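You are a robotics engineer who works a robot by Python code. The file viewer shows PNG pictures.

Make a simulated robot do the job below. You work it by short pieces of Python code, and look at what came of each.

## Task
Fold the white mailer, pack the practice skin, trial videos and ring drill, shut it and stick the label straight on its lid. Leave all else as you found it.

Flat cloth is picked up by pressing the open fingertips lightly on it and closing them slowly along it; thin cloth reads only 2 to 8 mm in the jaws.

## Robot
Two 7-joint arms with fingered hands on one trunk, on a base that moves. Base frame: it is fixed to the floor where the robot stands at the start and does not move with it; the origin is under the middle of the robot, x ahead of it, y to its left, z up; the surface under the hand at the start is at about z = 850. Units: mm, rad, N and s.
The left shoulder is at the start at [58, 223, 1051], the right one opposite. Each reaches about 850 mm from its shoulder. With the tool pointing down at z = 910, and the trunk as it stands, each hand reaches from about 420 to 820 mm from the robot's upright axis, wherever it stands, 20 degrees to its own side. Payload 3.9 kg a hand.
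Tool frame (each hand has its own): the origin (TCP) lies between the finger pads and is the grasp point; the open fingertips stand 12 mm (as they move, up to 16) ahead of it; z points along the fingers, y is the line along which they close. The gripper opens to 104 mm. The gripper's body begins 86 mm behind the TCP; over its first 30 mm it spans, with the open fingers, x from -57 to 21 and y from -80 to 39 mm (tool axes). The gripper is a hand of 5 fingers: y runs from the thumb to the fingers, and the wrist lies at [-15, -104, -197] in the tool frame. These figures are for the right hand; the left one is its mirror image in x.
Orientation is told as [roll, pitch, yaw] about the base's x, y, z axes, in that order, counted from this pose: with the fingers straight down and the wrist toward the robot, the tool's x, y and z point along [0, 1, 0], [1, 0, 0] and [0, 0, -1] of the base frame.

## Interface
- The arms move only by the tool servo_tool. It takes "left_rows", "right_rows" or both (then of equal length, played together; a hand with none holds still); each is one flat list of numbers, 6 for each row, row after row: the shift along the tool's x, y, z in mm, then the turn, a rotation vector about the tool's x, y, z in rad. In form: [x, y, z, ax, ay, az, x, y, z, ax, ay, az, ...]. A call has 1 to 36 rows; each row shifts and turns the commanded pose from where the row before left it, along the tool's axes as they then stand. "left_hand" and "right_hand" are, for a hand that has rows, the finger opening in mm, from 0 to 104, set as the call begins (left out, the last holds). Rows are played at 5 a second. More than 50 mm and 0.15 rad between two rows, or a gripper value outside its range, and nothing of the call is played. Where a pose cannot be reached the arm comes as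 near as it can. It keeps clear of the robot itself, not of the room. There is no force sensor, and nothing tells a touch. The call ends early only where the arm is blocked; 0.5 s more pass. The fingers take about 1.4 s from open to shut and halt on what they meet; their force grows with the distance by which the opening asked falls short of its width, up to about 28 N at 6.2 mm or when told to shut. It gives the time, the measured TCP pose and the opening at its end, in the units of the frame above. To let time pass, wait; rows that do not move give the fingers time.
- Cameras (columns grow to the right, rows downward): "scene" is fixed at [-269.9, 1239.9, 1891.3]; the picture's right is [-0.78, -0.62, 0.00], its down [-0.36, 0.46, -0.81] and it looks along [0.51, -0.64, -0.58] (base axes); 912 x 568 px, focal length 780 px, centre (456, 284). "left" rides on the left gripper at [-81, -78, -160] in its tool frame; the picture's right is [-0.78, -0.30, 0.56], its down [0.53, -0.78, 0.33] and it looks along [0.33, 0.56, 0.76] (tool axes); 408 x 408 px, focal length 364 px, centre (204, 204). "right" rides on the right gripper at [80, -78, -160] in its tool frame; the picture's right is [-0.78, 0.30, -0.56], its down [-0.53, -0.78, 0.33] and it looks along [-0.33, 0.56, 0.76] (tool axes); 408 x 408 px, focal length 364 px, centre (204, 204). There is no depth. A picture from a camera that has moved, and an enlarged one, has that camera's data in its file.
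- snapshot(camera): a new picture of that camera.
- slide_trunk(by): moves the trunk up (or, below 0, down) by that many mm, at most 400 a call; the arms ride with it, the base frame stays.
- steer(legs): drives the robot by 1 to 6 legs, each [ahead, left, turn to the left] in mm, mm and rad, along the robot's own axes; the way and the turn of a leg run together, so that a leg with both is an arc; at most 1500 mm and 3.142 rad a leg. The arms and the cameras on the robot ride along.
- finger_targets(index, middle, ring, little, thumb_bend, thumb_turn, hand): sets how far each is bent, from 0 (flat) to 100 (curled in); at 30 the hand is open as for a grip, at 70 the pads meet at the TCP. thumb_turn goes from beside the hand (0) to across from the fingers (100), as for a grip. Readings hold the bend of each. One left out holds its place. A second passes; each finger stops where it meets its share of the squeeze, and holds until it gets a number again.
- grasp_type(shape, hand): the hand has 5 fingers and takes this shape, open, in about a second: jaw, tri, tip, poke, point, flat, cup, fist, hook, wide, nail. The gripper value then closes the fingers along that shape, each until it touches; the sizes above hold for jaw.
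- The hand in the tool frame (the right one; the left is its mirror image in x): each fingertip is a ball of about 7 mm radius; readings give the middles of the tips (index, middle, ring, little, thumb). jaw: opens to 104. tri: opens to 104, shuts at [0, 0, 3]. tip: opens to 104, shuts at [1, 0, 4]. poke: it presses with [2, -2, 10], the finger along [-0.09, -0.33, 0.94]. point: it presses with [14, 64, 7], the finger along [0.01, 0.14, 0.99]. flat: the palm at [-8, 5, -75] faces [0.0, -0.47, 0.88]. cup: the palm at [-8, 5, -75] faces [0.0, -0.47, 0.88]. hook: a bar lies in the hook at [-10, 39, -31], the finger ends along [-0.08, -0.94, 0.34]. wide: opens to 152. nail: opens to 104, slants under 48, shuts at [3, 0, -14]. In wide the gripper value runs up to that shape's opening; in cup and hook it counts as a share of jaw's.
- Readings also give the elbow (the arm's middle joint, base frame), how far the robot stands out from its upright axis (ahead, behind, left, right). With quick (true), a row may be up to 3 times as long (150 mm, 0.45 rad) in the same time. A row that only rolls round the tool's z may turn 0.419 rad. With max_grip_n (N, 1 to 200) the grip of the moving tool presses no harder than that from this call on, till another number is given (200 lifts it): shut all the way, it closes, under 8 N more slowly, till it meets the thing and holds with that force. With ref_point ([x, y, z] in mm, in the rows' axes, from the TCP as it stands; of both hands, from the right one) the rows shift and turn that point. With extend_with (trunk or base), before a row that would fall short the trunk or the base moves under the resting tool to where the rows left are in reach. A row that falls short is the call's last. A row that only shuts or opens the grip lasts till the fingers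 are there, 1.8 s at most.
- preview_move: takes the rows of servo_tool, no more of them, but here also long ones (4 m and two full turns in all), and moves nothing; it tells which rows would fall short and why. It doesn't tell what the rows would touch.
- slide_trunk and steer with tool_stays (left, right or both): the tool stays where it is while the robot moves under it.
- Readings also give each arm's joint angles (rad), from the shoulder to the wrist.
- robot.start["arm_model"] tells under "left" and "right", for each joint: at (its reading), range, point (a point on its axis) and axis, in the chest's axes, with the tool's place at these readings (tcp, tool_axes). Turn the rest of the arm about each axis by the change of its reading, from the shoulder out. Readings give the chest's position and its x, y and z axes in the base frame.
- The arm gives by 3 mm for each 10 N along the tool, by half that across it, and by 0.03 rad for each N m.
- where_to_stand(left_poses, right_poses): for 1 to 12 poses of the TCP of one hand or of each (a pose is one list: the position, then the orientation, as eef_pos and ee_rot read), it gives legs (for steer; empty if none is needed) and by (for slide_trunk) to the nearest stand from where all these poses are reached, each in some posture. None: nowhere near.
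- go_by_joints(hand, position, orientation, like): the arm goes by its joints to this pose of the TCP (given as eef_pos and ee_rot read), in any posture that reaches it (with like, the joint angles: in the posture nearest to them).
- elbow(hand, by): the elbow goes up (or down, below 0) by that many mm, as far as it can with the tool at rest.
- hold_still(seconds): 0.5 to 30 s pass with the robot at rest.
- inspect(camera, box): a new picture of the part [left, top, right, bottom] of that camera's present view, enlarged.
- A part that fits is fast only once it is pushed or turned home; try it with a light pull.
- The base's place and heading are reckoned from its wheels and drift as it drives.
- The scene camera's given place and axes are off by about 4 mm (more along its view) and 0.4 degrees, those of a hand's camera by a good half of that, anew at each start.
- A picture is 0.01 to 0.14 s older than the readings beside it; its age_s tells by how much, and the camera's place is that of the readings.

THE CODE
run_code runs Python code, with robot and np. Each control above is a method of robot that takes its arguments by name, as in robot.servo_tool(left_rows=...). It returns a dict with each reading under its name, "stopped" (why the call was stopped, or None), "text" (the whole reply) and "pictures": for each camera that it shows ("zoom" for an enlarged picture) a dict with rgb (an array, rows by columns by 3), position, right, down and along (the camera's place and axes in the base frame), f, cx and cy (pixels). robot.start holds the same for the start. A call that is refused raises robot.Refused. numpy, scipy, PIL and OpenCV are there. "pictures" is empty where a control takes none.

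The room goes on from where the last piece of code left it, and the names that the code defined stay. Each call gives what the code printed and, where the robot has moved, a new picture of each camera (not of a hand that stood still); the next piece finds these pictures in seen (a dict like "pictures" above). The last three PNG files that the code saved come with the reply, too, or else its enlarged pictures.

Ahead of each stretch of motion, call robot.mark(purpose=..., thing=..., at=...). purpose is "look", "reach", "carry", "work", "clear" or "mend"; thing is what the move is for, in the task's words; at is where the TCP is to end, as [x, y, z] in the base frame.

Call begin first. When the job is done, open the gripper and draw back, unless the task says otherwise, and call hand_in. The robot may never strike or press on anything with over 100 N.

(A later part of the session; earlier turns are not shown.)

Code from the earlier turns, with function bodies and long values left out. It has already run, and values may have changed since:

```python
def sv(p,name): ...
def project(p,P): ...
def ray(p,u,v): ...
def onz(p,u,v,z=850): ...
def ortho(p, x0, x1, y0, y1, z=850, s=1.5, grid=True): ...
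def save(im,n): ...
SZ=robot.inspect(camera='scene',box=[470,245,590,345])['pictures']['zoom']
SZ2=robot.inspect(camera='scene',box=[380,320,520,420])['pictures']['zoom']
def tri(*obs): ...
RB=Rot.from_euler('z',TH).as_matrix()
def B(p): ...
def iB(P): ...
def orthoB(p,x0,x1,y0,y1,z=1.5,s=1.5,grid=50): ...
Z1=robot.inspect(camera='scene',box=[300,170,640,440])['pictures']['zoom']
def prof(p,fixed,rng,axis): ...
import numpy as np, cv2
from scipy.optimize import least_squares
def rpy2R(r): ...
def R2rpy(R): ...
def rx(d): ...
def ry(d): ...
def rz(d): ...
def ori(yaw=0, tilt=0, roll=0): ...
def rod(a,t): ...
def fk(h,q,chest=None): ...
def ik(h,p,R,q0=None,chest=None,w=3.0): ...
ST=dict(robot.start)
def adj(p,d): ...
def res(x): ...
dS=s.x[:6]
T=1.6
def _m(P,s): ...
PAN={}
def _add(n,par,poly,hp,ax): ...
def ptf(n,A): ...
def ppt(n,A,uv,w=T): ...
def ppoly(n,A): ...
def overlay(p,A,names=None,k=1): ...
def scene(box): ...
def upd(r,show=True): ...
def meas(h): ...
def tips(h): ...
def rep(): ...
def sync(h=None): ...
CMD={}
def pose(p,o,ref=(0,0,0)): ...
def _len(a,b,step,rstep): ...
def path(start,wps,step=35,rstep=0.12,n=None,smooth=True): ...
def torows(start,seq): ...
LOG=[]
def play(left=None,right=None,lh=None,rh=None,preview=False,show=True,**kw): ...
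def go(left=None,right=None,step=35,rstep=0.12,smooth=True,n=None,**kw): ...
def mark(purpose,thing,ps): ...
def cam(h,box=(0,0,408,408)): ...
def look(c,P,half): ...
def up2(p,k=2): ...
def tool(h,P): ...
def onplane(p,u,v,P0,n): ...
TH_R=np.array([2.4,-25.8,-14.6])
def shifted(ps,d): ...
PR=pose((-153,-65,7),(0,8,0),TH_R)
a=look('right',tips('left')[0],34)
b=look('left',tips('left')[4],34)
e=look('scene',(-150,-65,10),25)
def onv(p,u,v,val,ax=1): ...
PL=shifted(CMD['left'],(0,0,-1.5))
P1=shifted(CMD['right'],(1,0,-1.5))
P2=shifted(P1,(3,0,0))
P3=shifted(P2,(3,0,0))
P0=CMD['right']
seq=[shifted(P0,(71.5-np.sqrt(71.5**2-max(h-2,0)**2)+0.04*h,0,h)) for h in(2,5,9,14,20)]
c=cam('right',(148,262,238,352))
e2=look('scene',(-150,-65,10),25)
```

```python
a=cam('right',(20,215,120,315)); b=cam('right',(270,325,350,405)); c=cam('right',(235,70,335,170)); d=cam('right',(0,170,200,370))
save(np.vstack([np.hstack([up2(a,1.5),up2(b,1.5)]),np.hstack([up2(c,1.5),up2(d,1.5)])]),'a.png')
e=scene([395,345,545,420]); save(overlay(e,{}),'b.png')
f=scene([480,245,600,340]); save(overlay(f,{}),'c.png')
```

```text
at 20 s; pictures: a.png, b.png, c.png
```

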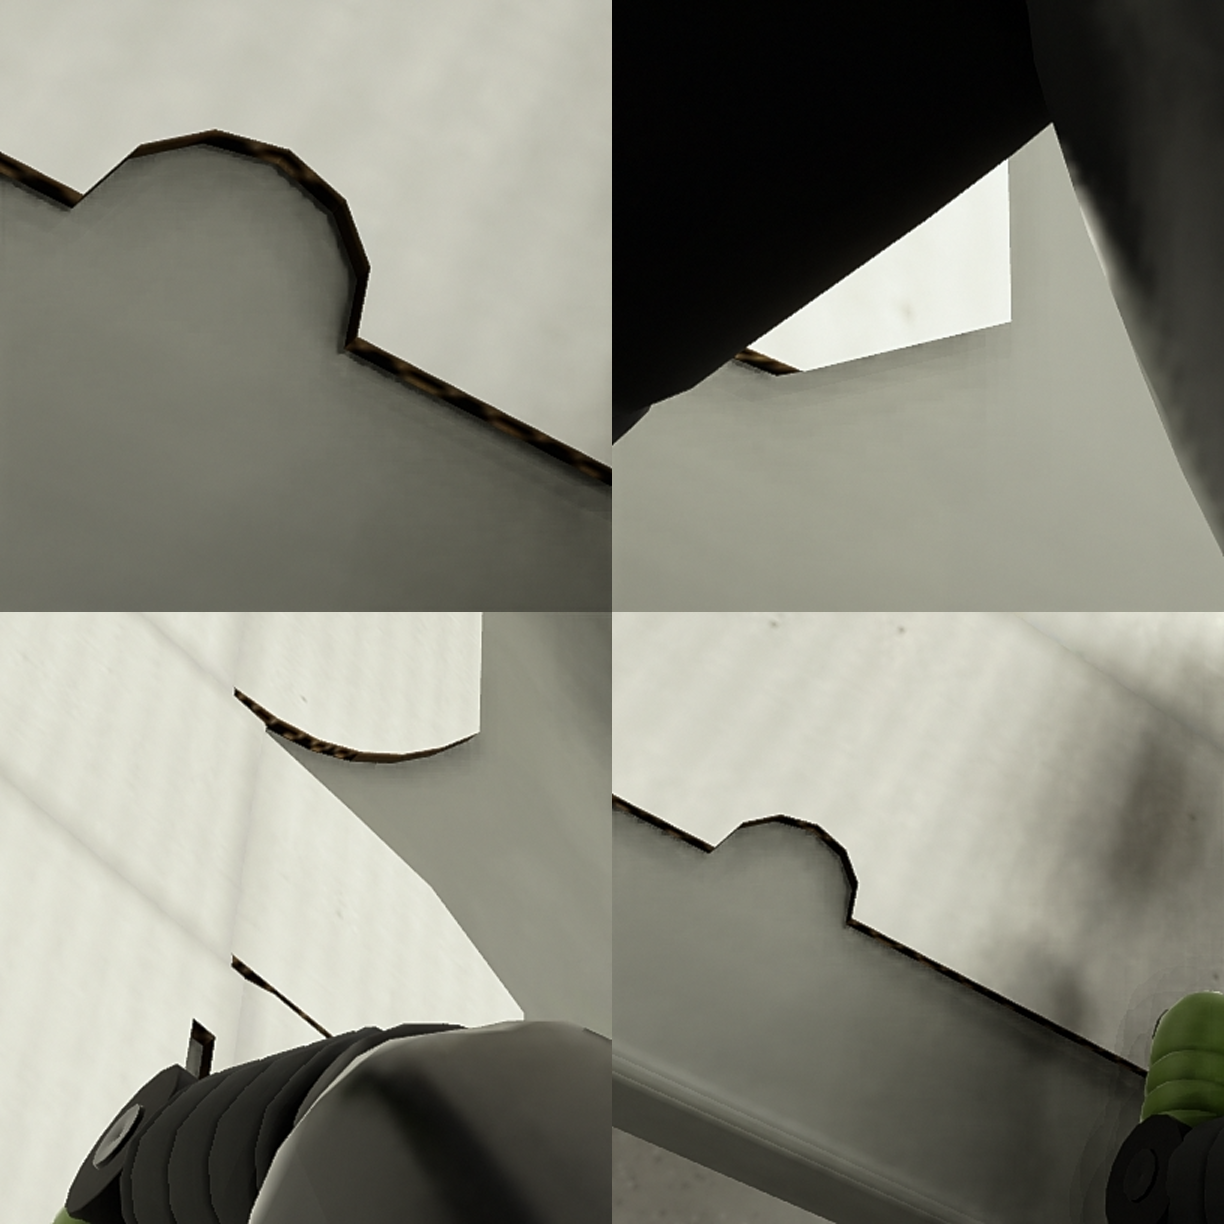

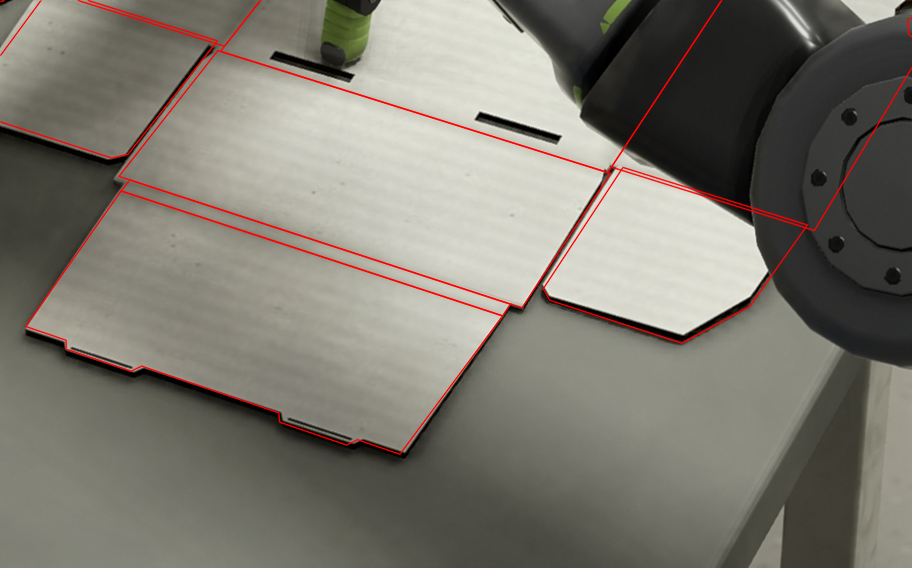

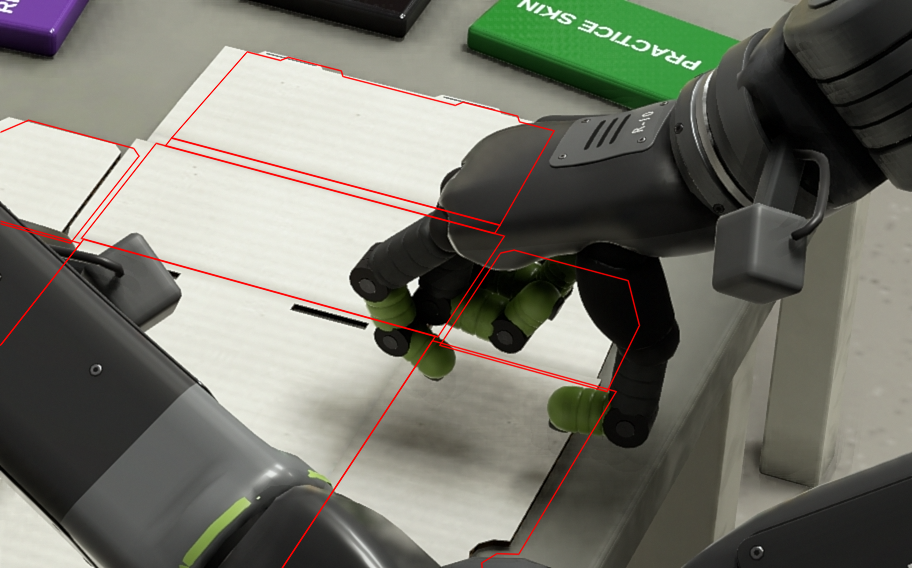

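```python
lib5=r'''
from matplotlib.path import Path as MPath
''' if False else ''
lib5+=r'''
def _inpoly(poly,pts):
    x,y=pts[:,0],pts[:,1];ins=np.zeros(len(pts),bool)
    for (x1,y1),(x2,y2) in zip(poly,np.roll(poly,-1,0)):
        if y1==y2: continue
        ins^=((y1>y)!=(y2>y))&(x<(x2-x1)*(y-y1)/(y2-y1)+x1)
    return ins
ES={}
def build_es():
    for n,(par,poly,hp,ax) in PAN.items():
        P=poly[:,:2];out=[]
        for a,b in zip(P,np.roll(P,-1,0)):
            L=np.linalg.norm(b-a)
            if L<6: continue
            d=(b-a)/L;nn=np.array([d[1],-d[0]])
            if _inpoly(P,((a+b)/2+nn*.3)[None])[0]: nn=-nn
            for s in np.arange(2.5,L-2,4.0):
                q=a+d*s
                if any(_inpoly(PAN[m][1][:,:2],(q+nn*.7)[None])[0] for m in PAN if m!=n): continue
                out.append(np.r_[q,nn,d])
        if n=='bottom':
            out=[]
            for su in(1,-1):
                for sv_ in(1,-1):
                    for s in np.arange(26,50,4.):
                        out.append([su*s,sv_*107.2,0,sv_,1,0]);out.append([su*s,sv_*111.7,0,-sv_,1,0])
                    out.append([su*22.9,sv_*109.4,su,0,0,1]);out.append([su*52.8,sv_*109.4,-su,0,0,1])
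        ES[n]=np.array(out).reshape(-1,6)
build_es()
def visible(A,C,Q,own):
    ok=np.ones(len(Q),bool)
    for m in PAN:
        if m==own: continue
        R,t=ptf(m,A);c=(C-t)@R-[0,0,T/2];q=(Q-t)@R-[0,0,T/2]
        den=c[2]-q[:,2];den[np.abs(den)<1e-9]=1e-9;s=c[2]/den
        X=c+(q-c)*s[:,None]
        ok&=~((s>0)&(s<1-2.0/np.linalg.norm(C-Q,axis=1))&_inpoly(PAN[m][1][:,:2],X[:,:2]))
    return ok
def fit(pics,A0,free,ranges=(8,4,2,1.5),names=None,pts=(),show=True,minc=18,prior=0.02):
    A=dict(A0);G=[cv2.GaussianBlur(p['rgb'].astype(np.float32).mean(2),(0,0),0.8) for p in pics]
    for rg in ranges:
        obs=[]
        for p,g in zip(pics,G):
            C=iB(p['position']);H,W=g.shape
            for n in (names or PAN):
                E=ES[n]
                if not len(E): continue
                R,t=ptf(n,A);w=T if ((C-t)@R)[2]>T/2 else 0.
                L=np.c_[E[:,:2],np.full(len(E),w)];Q=L@R.T+t
                dep=(B(Q)-p['position'])@p['along'];ok=visible(A,C,Q,n)&(dep>30)
                uv=project(p,B(Q));tg=project(p,B(Q+np.c_[E[:,4:6],np.zeros(len(E))]@R.T))-uv;o=project(p,B(Q+np.c_[E[:,2:4],np.zeros(len(E))]@R.T))-uv
                nr=np.c_[tg[:,1],-tg[:,0]];nr/=np.linalg.norm(nr,axis=1)[:,None]+1e-9;nr*=np.sign((nr*o).sum(1))[:,None]
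                for i in np.where(ok)[0]:
                    k=p['f']/dep[i];m=max(rg*k,2.5);s=np.arange(-m-2,m+2.01,0.5)
                    xy=(uv[i]+s[:,None]*nr[i]-0.5).astype(np.float32)
                    if xy.min()<0 or xy[:,0].max()>W-1 or xy[:,1].max()>H-1: continue
                    pr=cv2.remap(g,xy[None,:,0],xy[None,:,1],cv2.INTER_LINEAR)[0]
                    gr=pr[:-6]-pr[6:];j=np.argmax(gr*(pr[:-6]>95))
                    if gr[j]<minc or j in(0,len(gr)-1) or pr[j]<=95: continue
                    obs.append((p,n,L[i],uv[i]+s[j+3]*nr[i],nr[i],k))
        grp={}
        for o in obs: grp.setdefault((id(o[0]),o[1]),[]).append(o)
        grp=[(v[0][0],v[0][1],np.array([o[2] for o in v]),np.array([o[3] for o in v]),np.array([o[4] for o in v]),np.array([o[5] for o in v])) for v in grp.values()]
        x0=np.array([A0.get(k,0) for k in free],float)
        def f(x):
            a=dict(A);a.update(zip(free,x));r=[prior*(x-x0)]
            for p,n,L,uv,nr,k in grp:
                R,t=ptf(n,a);r.append(((project(p,B(L@R.T+t))-uv)*nr).sum(1)/k)
            return np.concatenate(r)
        s=least_squares(f,[A.get(k,0) for k in free],loss='cauchy',f_scale=max(rg/6,0.35));A.update(zip(free,s.x))
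    r=f(s.x)[len(free):]
    if show: print({k:round(float(A[k]),1) for k in free},'n',len(r),'inl',int((abs(r)<1).sum()),'med',round(float(np.median(abs(r))),2) if len(r) else None)
    return A
def fitp(obs,A0,free):
    # obs: (picture, panel, (u,v) on the flat blank, pixel)
    x0=np.array([A0.get(k,0) for k in free],float)
    def f(x):
        a=dict(A0);a.update(zip(free,x));r=[0.01*(x-x0)]
        for p,n,q,px in obs:
            P=B(ppt(n,a,q,T/2));r.append((project(p,P)[0]-px)*np.linalg.norm(P-p['position'])/p['f'])
        return np.concatenate(r)
    s=least_squares(f,x0);A=dict(A0);A.update(zip(free,s.x));print({k:round(float(A[k]),1) for k in free},f(s.x)[len(free):].round(1));return A
def ov(p,A,k=1,names=None):
    im=cv2.resize(p['rgb'],None,fx=k,fy=k,interpolation=cv2.INTER_CUBIC) if k!=1 else p['rgb'].copy();C=iB(p['position'])
    for n in (names or PAN):
        R,t=ptf(n,A);P=PAN[n][1].copy();P[:,2]=T if ((C-t)@R)[2]>T/2 else 0
        Q=np.concatenate([a+(b-a)*np.linspace(0,1,max(2,int(np.linalg.norm(b-a)/3)))[:,None] for a,b in zip(P,np.roll(P,-1,0))])@R.T+t
        ok=visible(A,C,Q,n)&((B(Q)-p['position'])@p['along']>20)
        for u,v in project(p,B(Q[ok]))*k-.5:
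            if 0<=u<im.shape[1] and 0<=v<im.shape[0]: cv2.circle(im,(int(round(u*16)),int(round(v*16))),14,(255,0,0),-1,cv2.LINE_AA,4)
    return im
'''
exec(lib5)
print('start',end=' ');A00=fit([adj(Z1,dS),adj(SZ,dS),adj(SZ2,dS)],{},['du','dv','yaw','front'])
g=scene([320,250,460,350])
A=fit([e,f,g],{'yaw':1,'du':4,'front':2},['du','dv','yaw','front'])
A2=fit([cam('right'),a,b,c,d],A,['du','dv','dw','yaw','front'])
A3=fit([cam('left')],A,['du','dv','dw','yaw','front'])
save(ov(e,A),'a.png')
```

```text
start {'du': 0.4, 'dv': -0.3, 'yaw': 0.0, 'front': 0.8} n 778 inl 680 med 0.46
{'du': 4.4, 'dv': -0.4, 'yaw': 1.1, 'front': 0.7} n 487 inl 456 med 0.32
{'du': 3.7, 'dv': -0.2, 'dw': 1.4, 'yaw': 0.8, 'front': 1.7} n 225 inl 219 med 0.09
{'du': 1.9, 'dv': -2.4, 'dw': -1.6, 'yaw': 1.0, 'front': 0.5} n 99 inl 84 med 0.49
at 20 s; pictures: a.png
```

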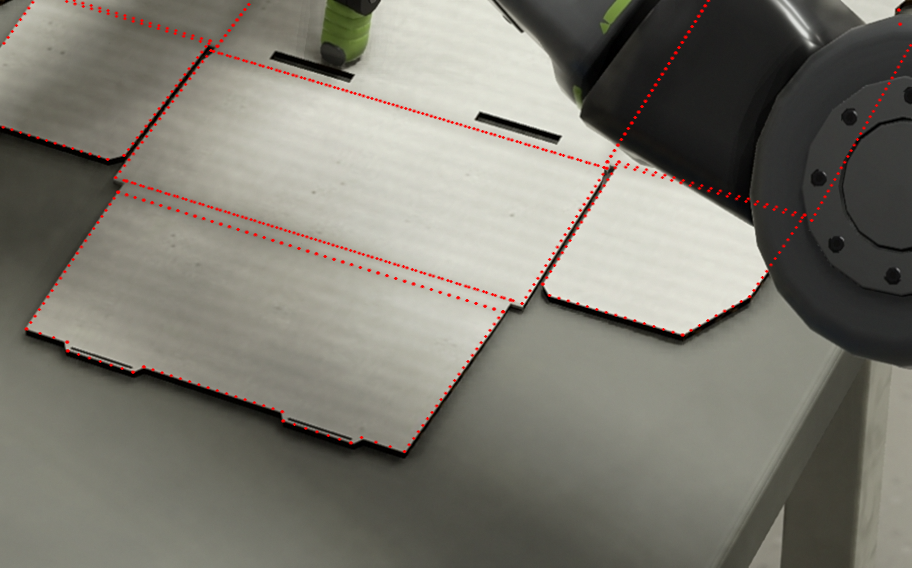

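```python
save(orthoB(cam('right'),-220,-100,-120,80,z=0,s=5,grid=10),'a.png')
for o in[(0,10,0),(15,15,0),(25,15,0),(25,22,0),(40,15,0)]:
    ps=pose((-200,-65,-10),o,TH_R);q,e_,J=ik('right',*ps);print(o,q.round(2),round(e_,1),iB(J[3]).round(),iB(J[5]).round())
    print('   idx',iB(ps[0]+ps[1]@np.array([2,24.9,-13.7])).round(),iB(ps[0]+ps[1]@np.array([2,41,-19])).round())
```

```text
(0, 10, 0) [ 0.22  0.18 -1.01  2.16 -0.44 -1.66  0.92] 0.0 [-425. -328.   21.] [-309.  -82.  156.]
   idx [-150.  -65.   -2.] [-135.  -65.    6.]
(15, 15, 0) [ 0.63  0.45 -1.41  2.22 -0.18 -1.53  1.23] 0.0 [-323. -411.   90.] [-314. -114.  146.]
   idx [-152.  -53.    2.] [-139.  -49.   12.]
(25, 15, 0) [ 0.76  0.53 -1.51  2.23 -0.08 -1.36  1.22] 0.0 [-302. -435.  120.] [-304. -133.  146.]
   idx [-155.  -45.    2.] [-142.  -39.   12.]
(25, 22, 0) [ 0.67  0.55 -1.5   2.24 -0.28 -1.29  1.24] 0.0 [-325. -443.  107.] [-321. -141.  130.]
   idx [-157.  -45.    8.] [-145.  -40.   19.]
(40, 15, 0) [ 0.83  0.62 -1.53  2.22  0.07 -1.08  1.06] 0.0 [-297. -460.  146.] [-283. -158.  146.]
   idx [-162.  -34.    2.] [-151.  -25.   12.]
at 20 s; pictures: a.png
```

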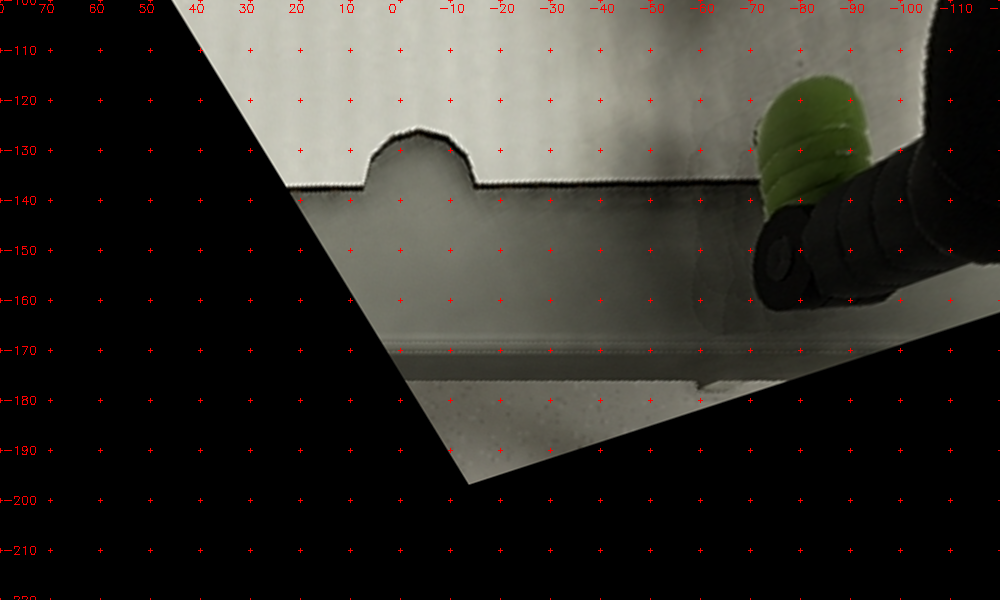

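```python
TH60=np.array([-0.5,-37.5,-6.6])
PL=shifted(CMD['left'],(-51,0,-0.5))
W=[pose((-195,-65,24),(12,20,0),TH60),pose((-208,-65,8),(15,22,0),TH60),pose((-204,-65,-10),(15,22,0),TH60)]
mark('work','white mailer',PL)
go(left=[PL],right=W,rh=60,n=9)
print(ST['right_fingertips'],ST['left_fingertips']);print(tips('right')[[0,4]].round(1),tips('left')[[0,4]].round(1))
def sviews(): return [scene([330,250,480,345]),scene([400,340,560,440]),scene([480,245,640,345])]
V=sviews()
A=fit(V,dict(A,du=A['du']-51,front=0),['du','dv','yaw'])
A2=fit([cam('right')],A,['du','dv','dw','yaw'])
save(ov(V[2],A),'a.png')
```

```text
NOTE ["left joints allow a turn about the tool's z of: [2.094, -2.618]", "right joints allow a turn about the tool's z of: [1.222, -1.92]"]
t 22.8
left [-20.8  43.3  15.3] nail 94.7  err [ 0.2 -1.7  8.3] [-0.1 -0.7 -0.3] q [ 0.84  0.43 -0.68  1.41  1.32 -1.49 -0.99] elb [-269.  284.  143.]
right [-167.2  -56.7    2.2] nail 59.9  err [ 0.9 -1.9  4.3] [0.  0.1 0.2] q [ 0.94  0.45 -1.76  2.24 -0.21 -1.59  1.55] elb [-260. -408.  154.]
[[-0.8, 37.4, -4.3], [-9.3, -3.2, -47.0], [-24.8, -6.6, -55.1], [-35.5, -8.1, -61.6], [0.4, -37.9, -4.8]] [[1.4, 35.9, 7.0], [9.8, -4.2, -57.0], [24.1, -7.6, -64.6], [36.8, -7.3, -69.4], [4.0, -41.8, 5.2]]
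[[-135.1  -48.9   20.2]
 [-203.   -66.    -7.5]] [[-19.5   7.3   8.4]
 [-16.5  85.   10.1]]
{'du': -53.1, 'dv': -3.5, 'yaw': 1.7} n 48 inl 34 med 0.56
{'du': -50.5, 'dv': 12.3, 'dw': 6.7, 'yaw': -0.1} n 62 inl 43 med 0.41
at 23 s; pictures: scene, right, left, a.png
```

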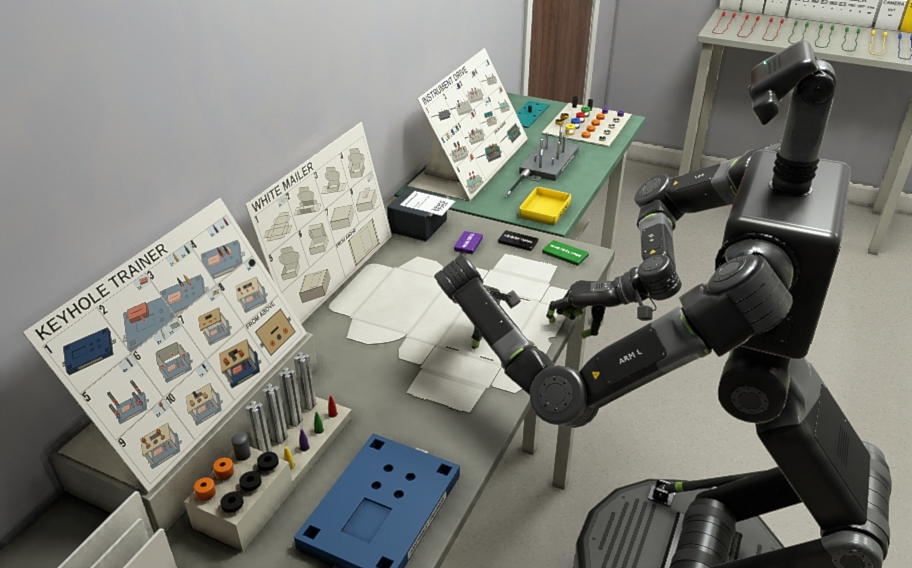

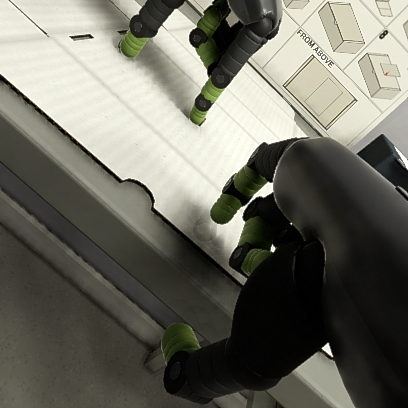

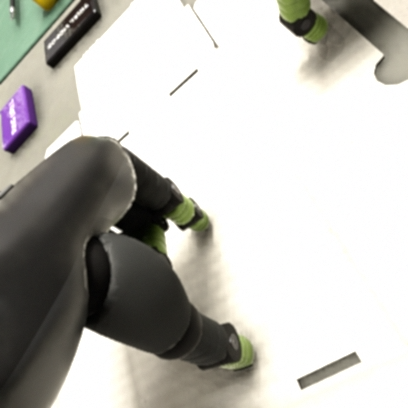

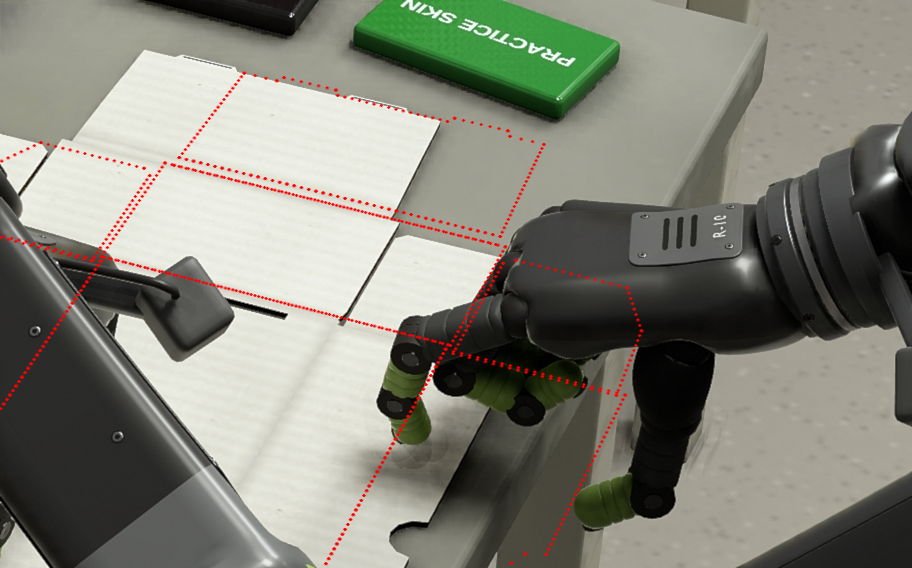

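```python
A=fit(V,{'du':-5,'yaw':2},['du','dv','yaw'],ranges=(20,10,4,2,1.5))
A2=fit([cam('right')],A,['du','dv','dw','yaw'])
print(LOG[-1])
a=look('right',tips('left')[0],30); b=look('right',tips('left')[4],30)
save(np.hstack([up2(a,1.5),up2(b,1.5)]),'a.png'); save(ov(scene([300,200,640,440]),A),'b.png')
```

```text
{'du': -8.8, 'dv': -0.4, 'yaw': 1.7} n 527 inl 498 med 0.43
{'du': -6.7, 'dv': 0.2, 'dw': -1.0, 'yaw': 1.5} n 141 inl 130 med 0.38
t: 22.8
left_eef_pos: [461.8, 211.3, 865.3]
left_ee_rot: [0.013, -0.001, -1.359]
left_width: 94.7
left_shape: nail
left_bend: [42.0, 100.0, 100.0, 100.0, 34.0, 100.0]
left_fingertips: [[1.4, 35.9, 7.0], [9.8, -4.2, -57.0], [24.1, -7.6, -64.6], [36.8, -7.3, -69.4], [4.0, -41.8, 5.2]]
left_joint angles: [0.84, 0.433, -0.677, 1.408, 1.325, -1.489, -0.986]
left_elbow: [167.9, 392.9, 993.4]
right_eef_pos: [340.4, 82.1, 852.2]
right_ee_rot: [0.001, -0.383, 0.482]
right_width: 59.9
right_shape: nail
right_bend: [50.0, 93.0, 95.0, 96.0, 38.0, 100.0]
right_fingertips: [[-0.8, 37.4, -4.3], [-9.3, -3.2, -47.0], [-24.8, -6.6, -55.1], [-35.5, -8.1, -61.6], [0.4, -37.9, -4.8]]
right_joint angles: [0.942, 0.449, -1.756, 2.243, -0.211, -1.59, 1.553]
right_elbow: [325.1, -280.8, 1004.3]
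left joints allow a turn about the tool's z of: [2.094, -2.618]
right joints allow a turn about the tool's z of: [1.222, -1.92]
trunk travel left (down, up): [-305.0, 87.0]
robot x, y, heading: [-1.3, -0.4, 0.214]
stands out: [561.0, 365.0, 428.0, 412.0]
chest position: [-20.8, -4.2, 1190.9]
chest axes: [[0.9758, 0.2168, -0.0292], [-0.2169, 0.9762, 0.0], [0.0285, 0.0063, 0.9996]]
at 23 s; pictures: a.png, b.png
```

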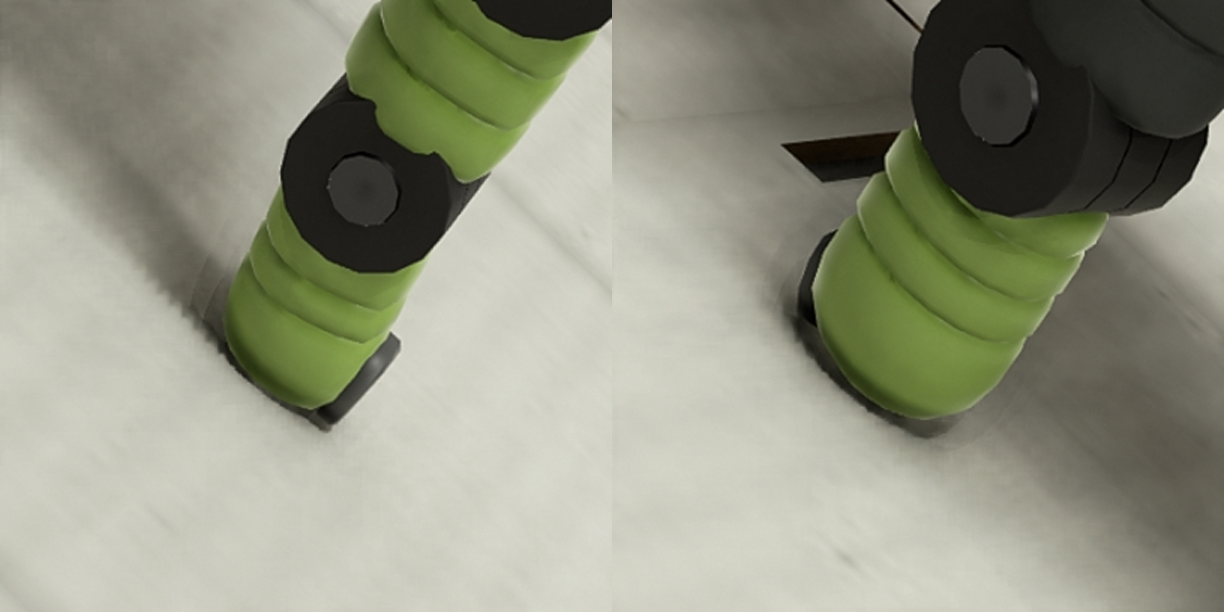

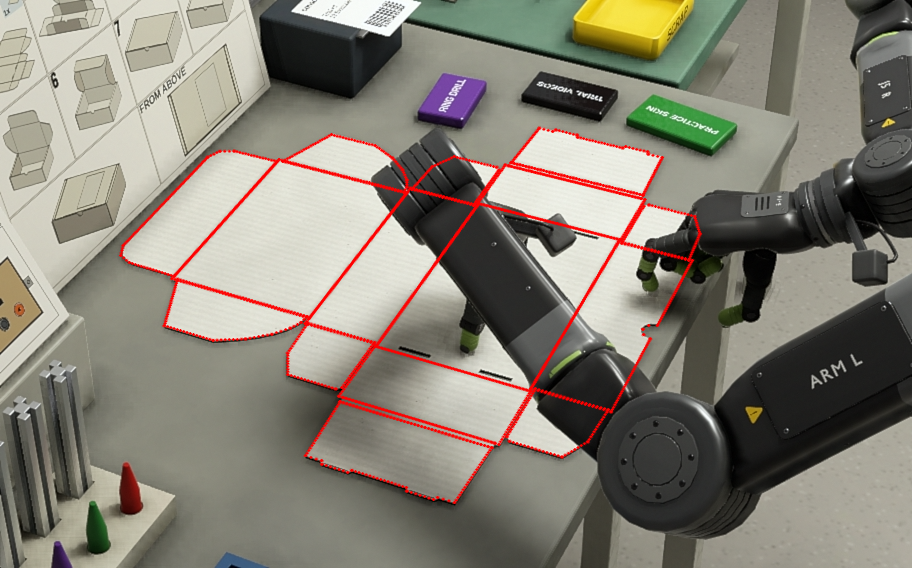

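```python
PL=pose((21,42,26),(-90,0,0))
mark('mend','white mailer',PL)
go(left=[pose((-14,43,24),(-90,0,0)),PL],lh=104,n=4)
r=upd(robot.finger_targets(hand='left',index=28,middle=28,ring=28,little=28,thumb_bend=28))
print(ST['left_fingertips'],ST['left_bend']);print(tips('left').round(1))
a=look('right',tips('left')[0],30); b=look('scene',tips('left')[4],25)
save(up2(a,1.5),'a.png'); sv(b,'b.png')
```

```text
NOTE ["left joints allow a turn about the tool's z of: [1.047, -2.793]"]
t 24.1
left [19.2 41.4 27.9] nail 104.1  err [-1.8 -0.6  1.9] [ 0.1 -0.2 -0.3] q [ 0.96  0.35 -0.68  1.19  1.33 -1.52 -1.07] elb [-237.  263.  164.]
right [-165.7  -56.7    0.5] nail 59.9  err [ 2.5 -1.8  2.6] [-0.1  0.1  0.1] q [ 0.94  0.45 -1.76  2.24 -0.21 -1.59  1.55] elb [-260. -408.  154.]
t 25.4
left [18.9 41.7 27.8] fingers 103.7  err [-2.1 -0.3  1.8] [ 0.1 -0.2 -0.3] q [ 0.96  0.35 -0.68  1.19  1.33 -1.51 -1.07] elb [-240.  262.  163.]
right [-165.9  -56.5    0.5] nail 59.9  err [ 2.2 -1.6  2.6] [-0.1  0.1  0.1] q [ 0.94  0.45 -1.76  2.24 -0.21 -1.59  1.55] elb [-260. -408.  154.]
[[-6.3, 57.1, 3.2], [11.3, 14.9, -17.2], [25.9, 7.4, -24.4], [38.0, 3.5, -36.4], [-0.2, -61.0, 0.7]] [30.0, 74.0, 77.0, 79.0, 33.0, 98.0]
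[[ 12.3 -15.4  24.5]
 [ 30.   26.7  45. ]
 [ 44.6  34.1  52.3]
 [ 56.7  38.   64.3]
 [ 19.  102.7  27.2]]
at 25 s; pictures: scene, left, a.png, b.png
```

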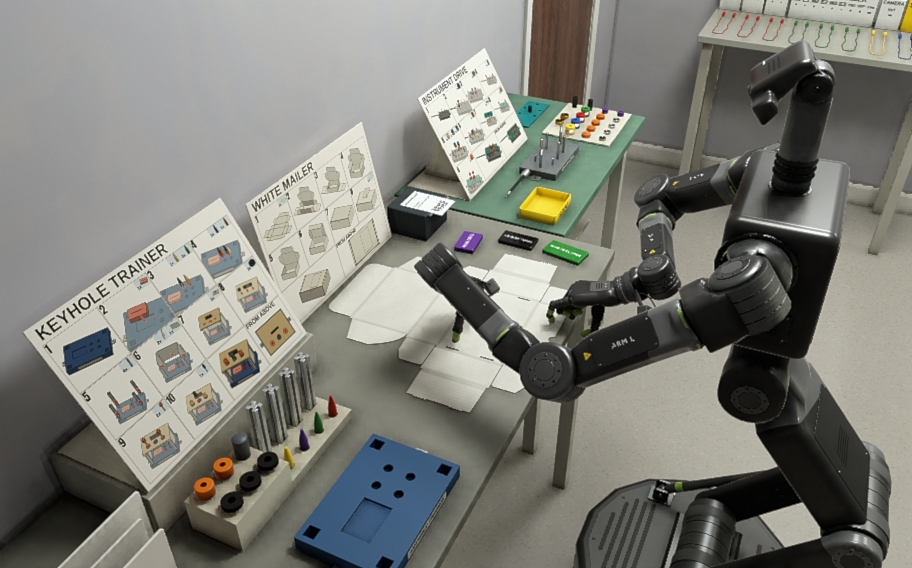

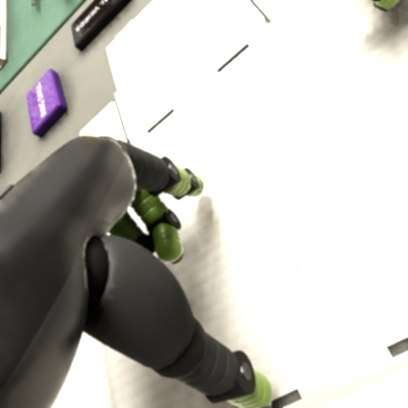

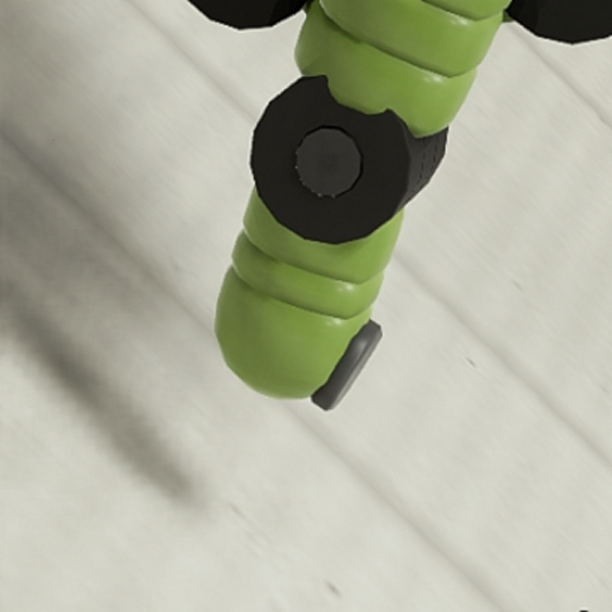

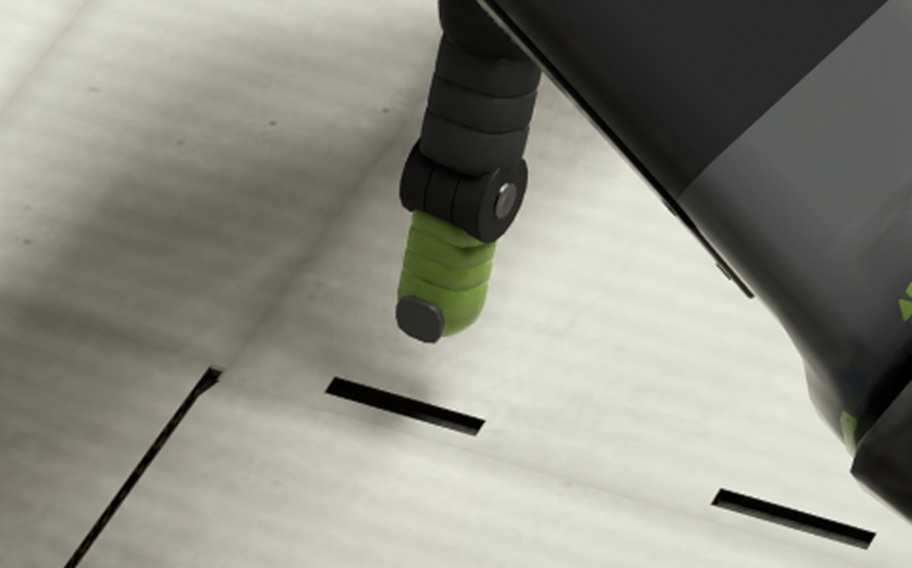

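```python
r=robot.snapshot(camera='left'); print(r.keys()); print(r['text'])
p,R=meas('left')
for n_,uv,xx in(('ball',(279/1.5,335/1.5),-6.3),('hub',(329/1.5,160/1.5),-13.3),('nail tip low',(329/1.5,409/1.5),-8),('nail rear',(382/1.5,330/1.5),-8)):
    print(n_,tool('left',onplane(a,*uv,p+R[:,0]*xx,R[:,0])).round(1))
```

```text
dict_keys(['stopped', 'text', 'taken', 'pictures'])
taken
ball [-6.3 57.2  6.5]
hub [-13.3  50.2  -9.5]
nail tip low [-8.  64.9  7.7]
nail rear [-8.  63.5 -0.7]
at 25 s; pictures: none, as the robot has not moved
```

```python
sv(r['pictures']['left'],'a.png'); sv(cam('right'),'b.png')
```

```text
at 25 s; pictures: a.png, b.png
```

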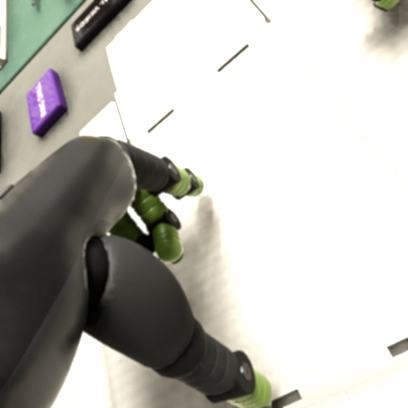

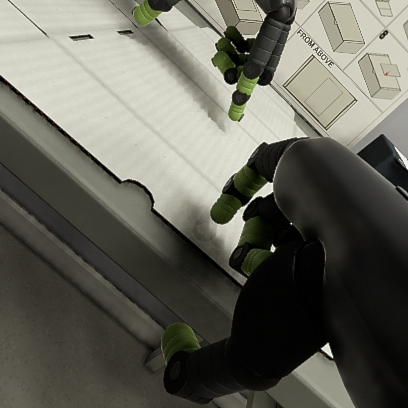

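```python
PL=pose((21,42,15),(-90,-1.5,0))
mark('reach','white mailer',PL)
go(left=[PL],n=3)
print(ST['left_fingertips'],ST['left_bend']);print(tips('left').round(1))
```

```text
NOTE ["left joints allow a turn about the tool's z of: [0.873, -2.793]"]
t 26.5
left [20.1 39.8 16.1] fingers 103.4  err [-0.9 -2.2  1.1] [ 0.1  0.2 -0.4] q [ 0.96  0.34 -0.7   1.17  1.31 -1.51 -1.08] elb [-243.  255.  166.]
right [-166.   -56.6    0.4] nail 59.9  err [ 2.2 -1.7  2.5] [-0.1  0.1  0.1] q [ 0.94  0.45 -1.76  2.24 -0.21 -1.59  1.55] elb [-260. -408.  154.]
[[-6.3, 57.1, 3.2], [10.8, 43.6, -2.6], [26.6, 34.8, -8.3], [38.7, 21.2, -22.0], [-0.2, -61.0, 0.7]] [30.0, 43.0, 52.0, 66.0, 33.0, 97.0]
[[ 13.4 -17.2  11.3]
 [ 30.6  -4.   17.4]
 [ 46.5   4.6  23.3]
 [ 58.7  17.7  37.3]
 [ 20.3 100.7  17.1]]
at 27 s; pictures: scene, left
```

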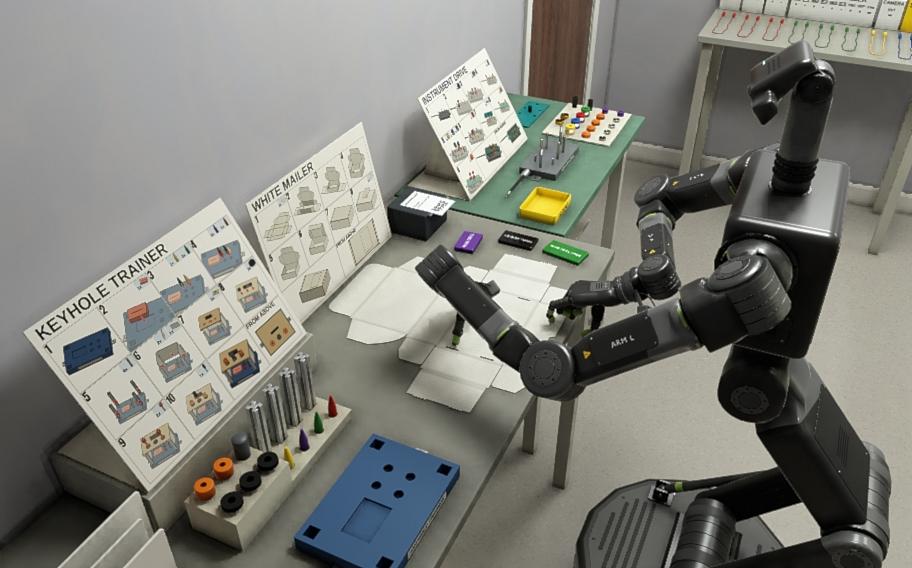

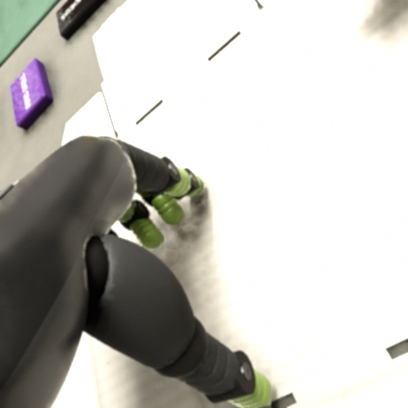

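```python
P1=pose((21,42,14),(-90,1,0));P2=pose((21,42,7.5),(-90,1,0))
mark('reach','white mailer',P2)
play(left=path(CMD['left'],[P1],n=4)+path(P1,[P2],n=3))
print(ST['left_fingertips'],ST['left_bend']);print(tips('left').round(1))
P3=shifted(P2,(-42,0,0)); mark('work','white mailer',P3)
go(left=[P3],n=7)
print(ST['left_fingertips'],ST['left_bend']);print(tips('left').round(1))
V=sviews()
A=fit(V,dict(A,du=A['du']-40),['du','dv','yaw'],ranges=(15,8,4,2,1.5))
A2=fit([cam('right')],A,['du','dv','dw','yaw'])
save(ov(V[2],A),'a.png')
```

```text
NOTE ["left joints allow a turn about the tool's z of: [0.873, -2.793]"]
t 28.4
left [20.1 41.9 13.3] fingers 104.0  err [-0.9 -0.1  5.8] [-0.5 -0.4 -0.1] q [ 0.93  0.35 -0.68  1.16  1.34 -1.48 -1.12] elb [-245.  259.  156.]
right [-1.671e+02 -5.460e+01 -1.000e-01] nail 59.9  err [1.1 0.3 2. ] [-0.1  0.   0.2] q [ 0.94  0.45 -1.76  2.24 -0.21 -1.59  1.55] elb [-260. -408.  154.]
[[-6.3, 57.1, 3.2], [10.9, 62.3, 4.1], [27.3, 61.3, -0.1], [42.5, 46.5, -16.1], [-0.2, -61.0, 0.7]] [30.0, 28.0, 28.0, 43.0, 33.0, 98.0]
[[ 13.6 -15.2  11.5]
 [ 30.8 -20.5  10.9]
 [ 47.2 -19.4  15.2]
 [ 62.3  -4.3  30.9]
 [ 20.  102.9  11. ]]
NOTE ["left joints allow a turn about the tool's z of: [2.094, -2.618]"]
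t 30.3
left [-22.1  40.4  10.3] fingers 105.7  err [-1.1 -1.6  2.8] [ 0.1 -0.2 -0.2] q [ 0.83  0.42 -0.66  1.4   1.33 -1.48 -1.  ] elb [-271.  284.  139.]
right [-166.6  -55.    -0.3] nail 59.9  err [ 1.5 -0.1  1.8] [-0.   0.2  0.2] q [ 0.94  0.45 -1.76  2.24 -0.21 -1.59  1.55] elb [-260. -408.  154.]
[[-6.8, 59.8, 2.5], [5.8, 65.2, 0.8], [27.3, 61.3, -0.1], [44.1, 58.4, -19.7], [-17.2, -59.6, -0.7]] [30.0, 27.0, 28.0, 29.0, 35.0, 100.0]
[[-29.1 -19.5   8.7]
 [-16.5 -24.9  10.6]
 [  5.  -21.   11.5]
 [ 21.7 -17.9  31.1]
 [-39.1 100.   10. ]]
{'du': -59.1, 'dv': -2.8, 'yaw': 4.0} n 61 inl 41 med 0.68
{'du': -33.1, 'dv': 11.2, 'dw': -8.3, 'yaw': 3.8} n 24 inl 17 med 0.72
at 30 s; pictures: scene, left, a.png
```

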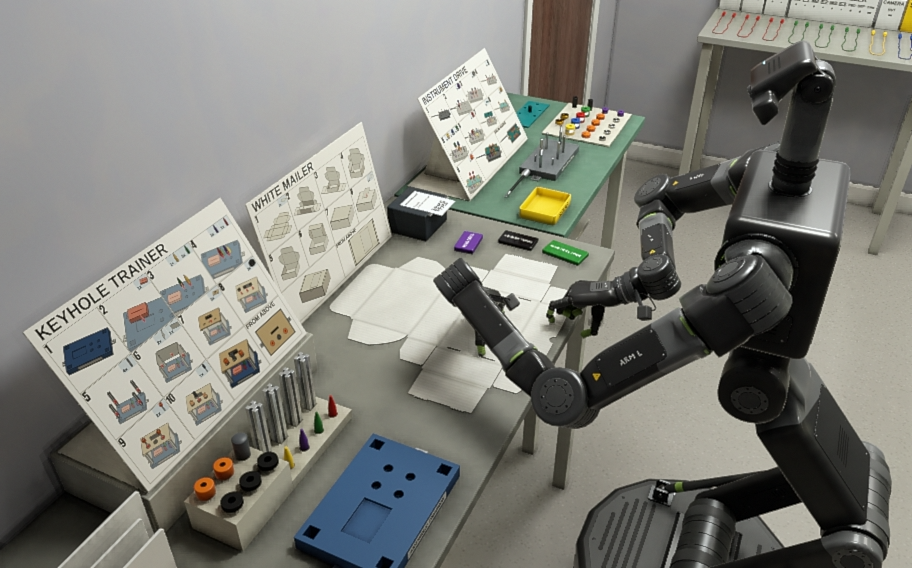

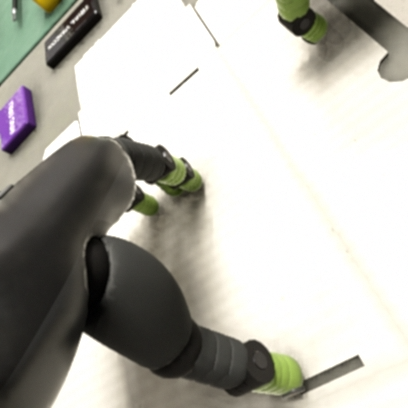

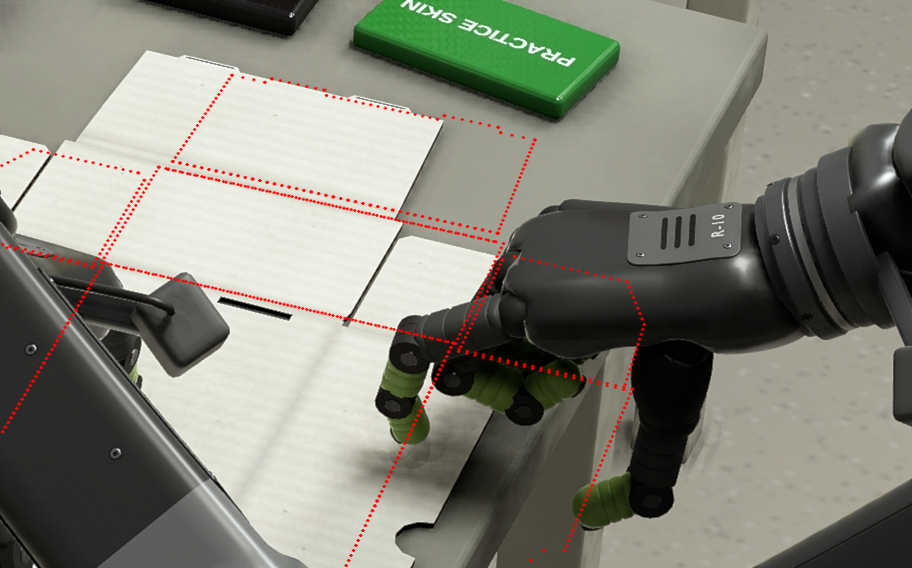

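```python
A=fit(V,{'du':-10,'yaw':1.8},['du','dv','yaw'],ranges=(8,4,2,1.5))
eL=ppt('innerL',A,(67.5,215));eR=ppt('innerR',A,(67.5,-215));print(eL,eR)
IX60=np.array([-0.8,37.4,-4.3])
PL=pose((0,90,60),(-70,0,0)); PR=pose((-190,-100,50),(10,10,0),TH60)
mark('mend','white mailer',PL)
go(left=[shifted(CMD['left'],(0,3,18)),PL],right=[shifted(CMD['right'],(0,-3,25)),PR],n=5)
upd(robot.grasp_type(shape='poke',hand='left'),False)
PL=pose((eL[0]+15,215,28),(-10,0,0)); PR=pose((eR[0]+15,-215,25),(5,-8,0),IX60)
mark('reach','white mailer side panels',PL)
go(left=[shifted(pose((eL[0],190,55),(-25,0,0)),(0,0,0)),PL],right=[pose((eR[0]-20,-200,55),(5,-4,0),IX60),PR])
print(ST['left_fingertips'],ST['left_bend']);print(tips('left').round(1),tips('right')[[0,4]].round(1))
```

```text
{'du': -10.8, 'dv': -0.5, 'yaw': 1.9} n 530 inl 477 med 0.4
[ 49.58384267 216.62723914   1.6       ] [  63.74939106 -213.13936873    1.6       ]
NOTE ["left joints allow a turn about the tool's z of: [2.269, -1.92]", "right joints allow a turn about the tool's z of: [0.349, -4.712]"]
t 31.8
left [-0.1 89.2 61.2] fingers 102.4  err [-0.1 -0.8  1.2] [-0.2  0.2  0.1] q [ 0.84  0.53 -0.58  1.52  1.25 -1.46 -0.65] elb [-279.  316.  156.]
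right [-150.2  -94.2   52.3] nail 59.9  err [ 2.4 -1.3  2.3] [-0.1  0.2 -0.1] q [ 1.05  0.51 -1.5   2.33  0.26 -1.7   1.45] elb [-245. -428.  189.]
NOTE ["left joints allow a turn about the tool's z of: [1.571, -2.443]", "right joints allow a turn about the tool's z of: [1.92, -1.745]"]
t 35.8
left [ 66.  212.4  29.6] poke 0.0  err [ 1.4 -2.6  1.6] [ 0.1  0.2 -0.1] q [ 0.72  0.61 -0.47  1.53  0.68 -1.29  0.2 ] elb [-310.  340.  140.]
right [  44.  -216.5   26.9] nail 59.9  err [2.8 1.  1. ] [0.1 0.3 0.2] q [ 1.23  0.62 -1.32  1.54  0.9  -1.23  0.86] elb [-238. -460.  241.]
[[-3.2, -0.8, 2.8], [9.3, -4.0, -47.3], [25.1, -5.9, -55.2], [37.3, -8.5, -60.5], [-5.5, -2.8, -40.6]] [71.0, 93.0, 95.0, 96.0, 100.0, 100.0]
[[ 64.6 209.4  26.8]
 [ 63.9 222.2  76.9]
 [ 64.8 238.1  84.8]
 [ 64.4 250.5  90.2]
 [ 62.4 207.4  70.2]] [[  81.5 -213.9   25.7]
 [   7.3 -219.5   37.1]]
at 36 s; pictures: scene, right, left
```

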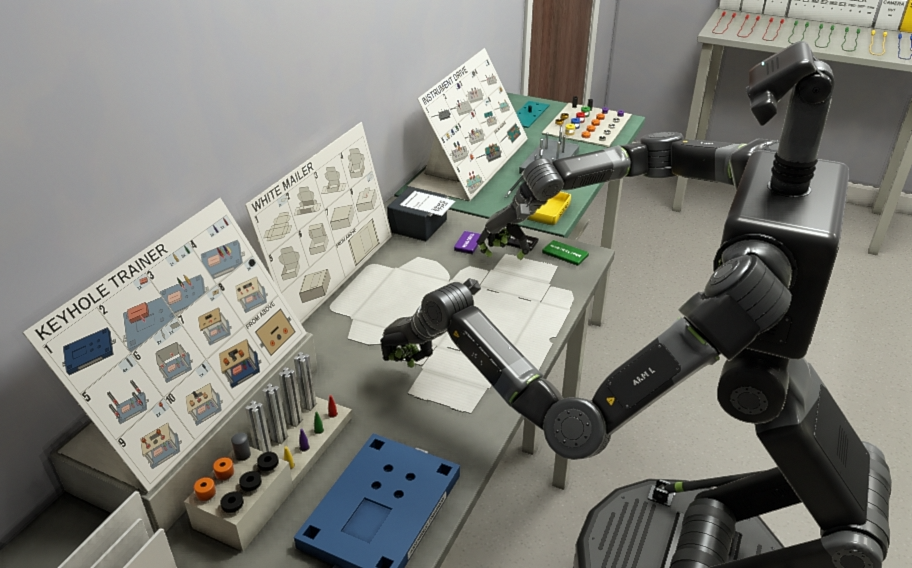

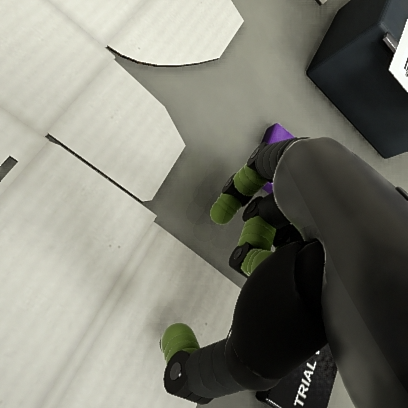

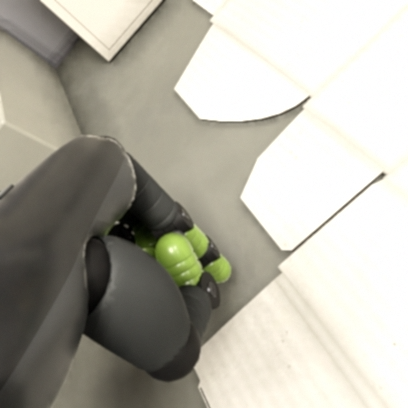

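```python
CMD['left']=shifted(CMD['left'],(-0.1,-1.4,1.5));CMD['right']=shifted(CMD['right'],(1.5,-0.6,1.9))
PK_L=np.array([-3.2,-0.8,2.8])
L1=pose((eL[0]+13,213,6.3),(-10,0,0),PK_L);R1=pose((eR[0]+12,-215,7.3),(5,-8,0),IX60)
L2=pose((19,213,6.3),(-10,0,0),PK_L);R2=pose((17.5,-215,7.3),(5,-8,0),IX60)
mark('work','white mailer',L2)
play(left=path(CMD['left'],[L1],n=3)+path(L1,[L2],n=7),right=path(CMD['right'],[R1],n=3)+path(R1,[R2],n=7))
print(ST['left_fingertips'],ST['right_fingertips']);print(tips('left')[0].round(1),tips('right')[[0,4]].round(1))
V=sviews()
A=fit(V,dict(A,du=-52,yaw=0),['du','dv','yaw'],ranges=(15,8,4,2,1.5))
A2=fit([cam('right')],A,['du','dv','dw','yaw']);A2=fit([cam('left')],A,['du','dv','dw','yaw'])
save(ov(V[2],A),'a.png')
```

```text
NOTE ["left joints allow a turn about the tool's z of: [2.269, -3.142]", "right joints allow a turn about the tool's z of: [2.618, -2.618]"]
t 38.3
left [ 21.  216.8  11.4] poke 0.0  err [0.6 0.8 2.3] [ 0.1 -0.1 -0.1] q [ 0.56  0.68 -0.44  1.69  0.67 -1.27  0.26] elb [-349.  361.  127.]
right [ -19.6 -217.4    8.7] nail 60.4  err [0.5 0.  0.5] [ 0.2 -0.2  0.2] q [ 1.14  0.74 -1.35  1.8   0.8  -1.26  1.02] elb [-265. -490.  230.]
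[[-1.9, -1.1, 2.9], [9.3, -4.0, -47.3], [25.1, -5.9, -55.2], [37.3, -8.5, -60.5], [-5.5, -2.8, -40.6]] [[0.2, 36.3, -4.7], [-9.3, -3.2, -47.0], [-24.8, -6.6, -55.1], [-35.5, -8.1, -61.6], [0.4, -37.9, -4.8]]
[ 19.6 215.2   8.5] [[  16.8 -213.9    8.5]
 [ -56.4 -220.4   18.6]]
{'du': -50.7, 'dv': 1.3, 'yaw': -0.1} n 462 inl 406 med 0.41
{'du': -52.3, 'dv': 1.5, 'dw': -1.2, 'yaw': -0.6} n 108 inl 108 med 0.11
{'du': -51.4, 'dv': 1.1, 'dw': -2.1, 'yaw': -0.3} n 114 inl 114 med 0.2
at 38 s; pictures: scene, right, left, a.png
```

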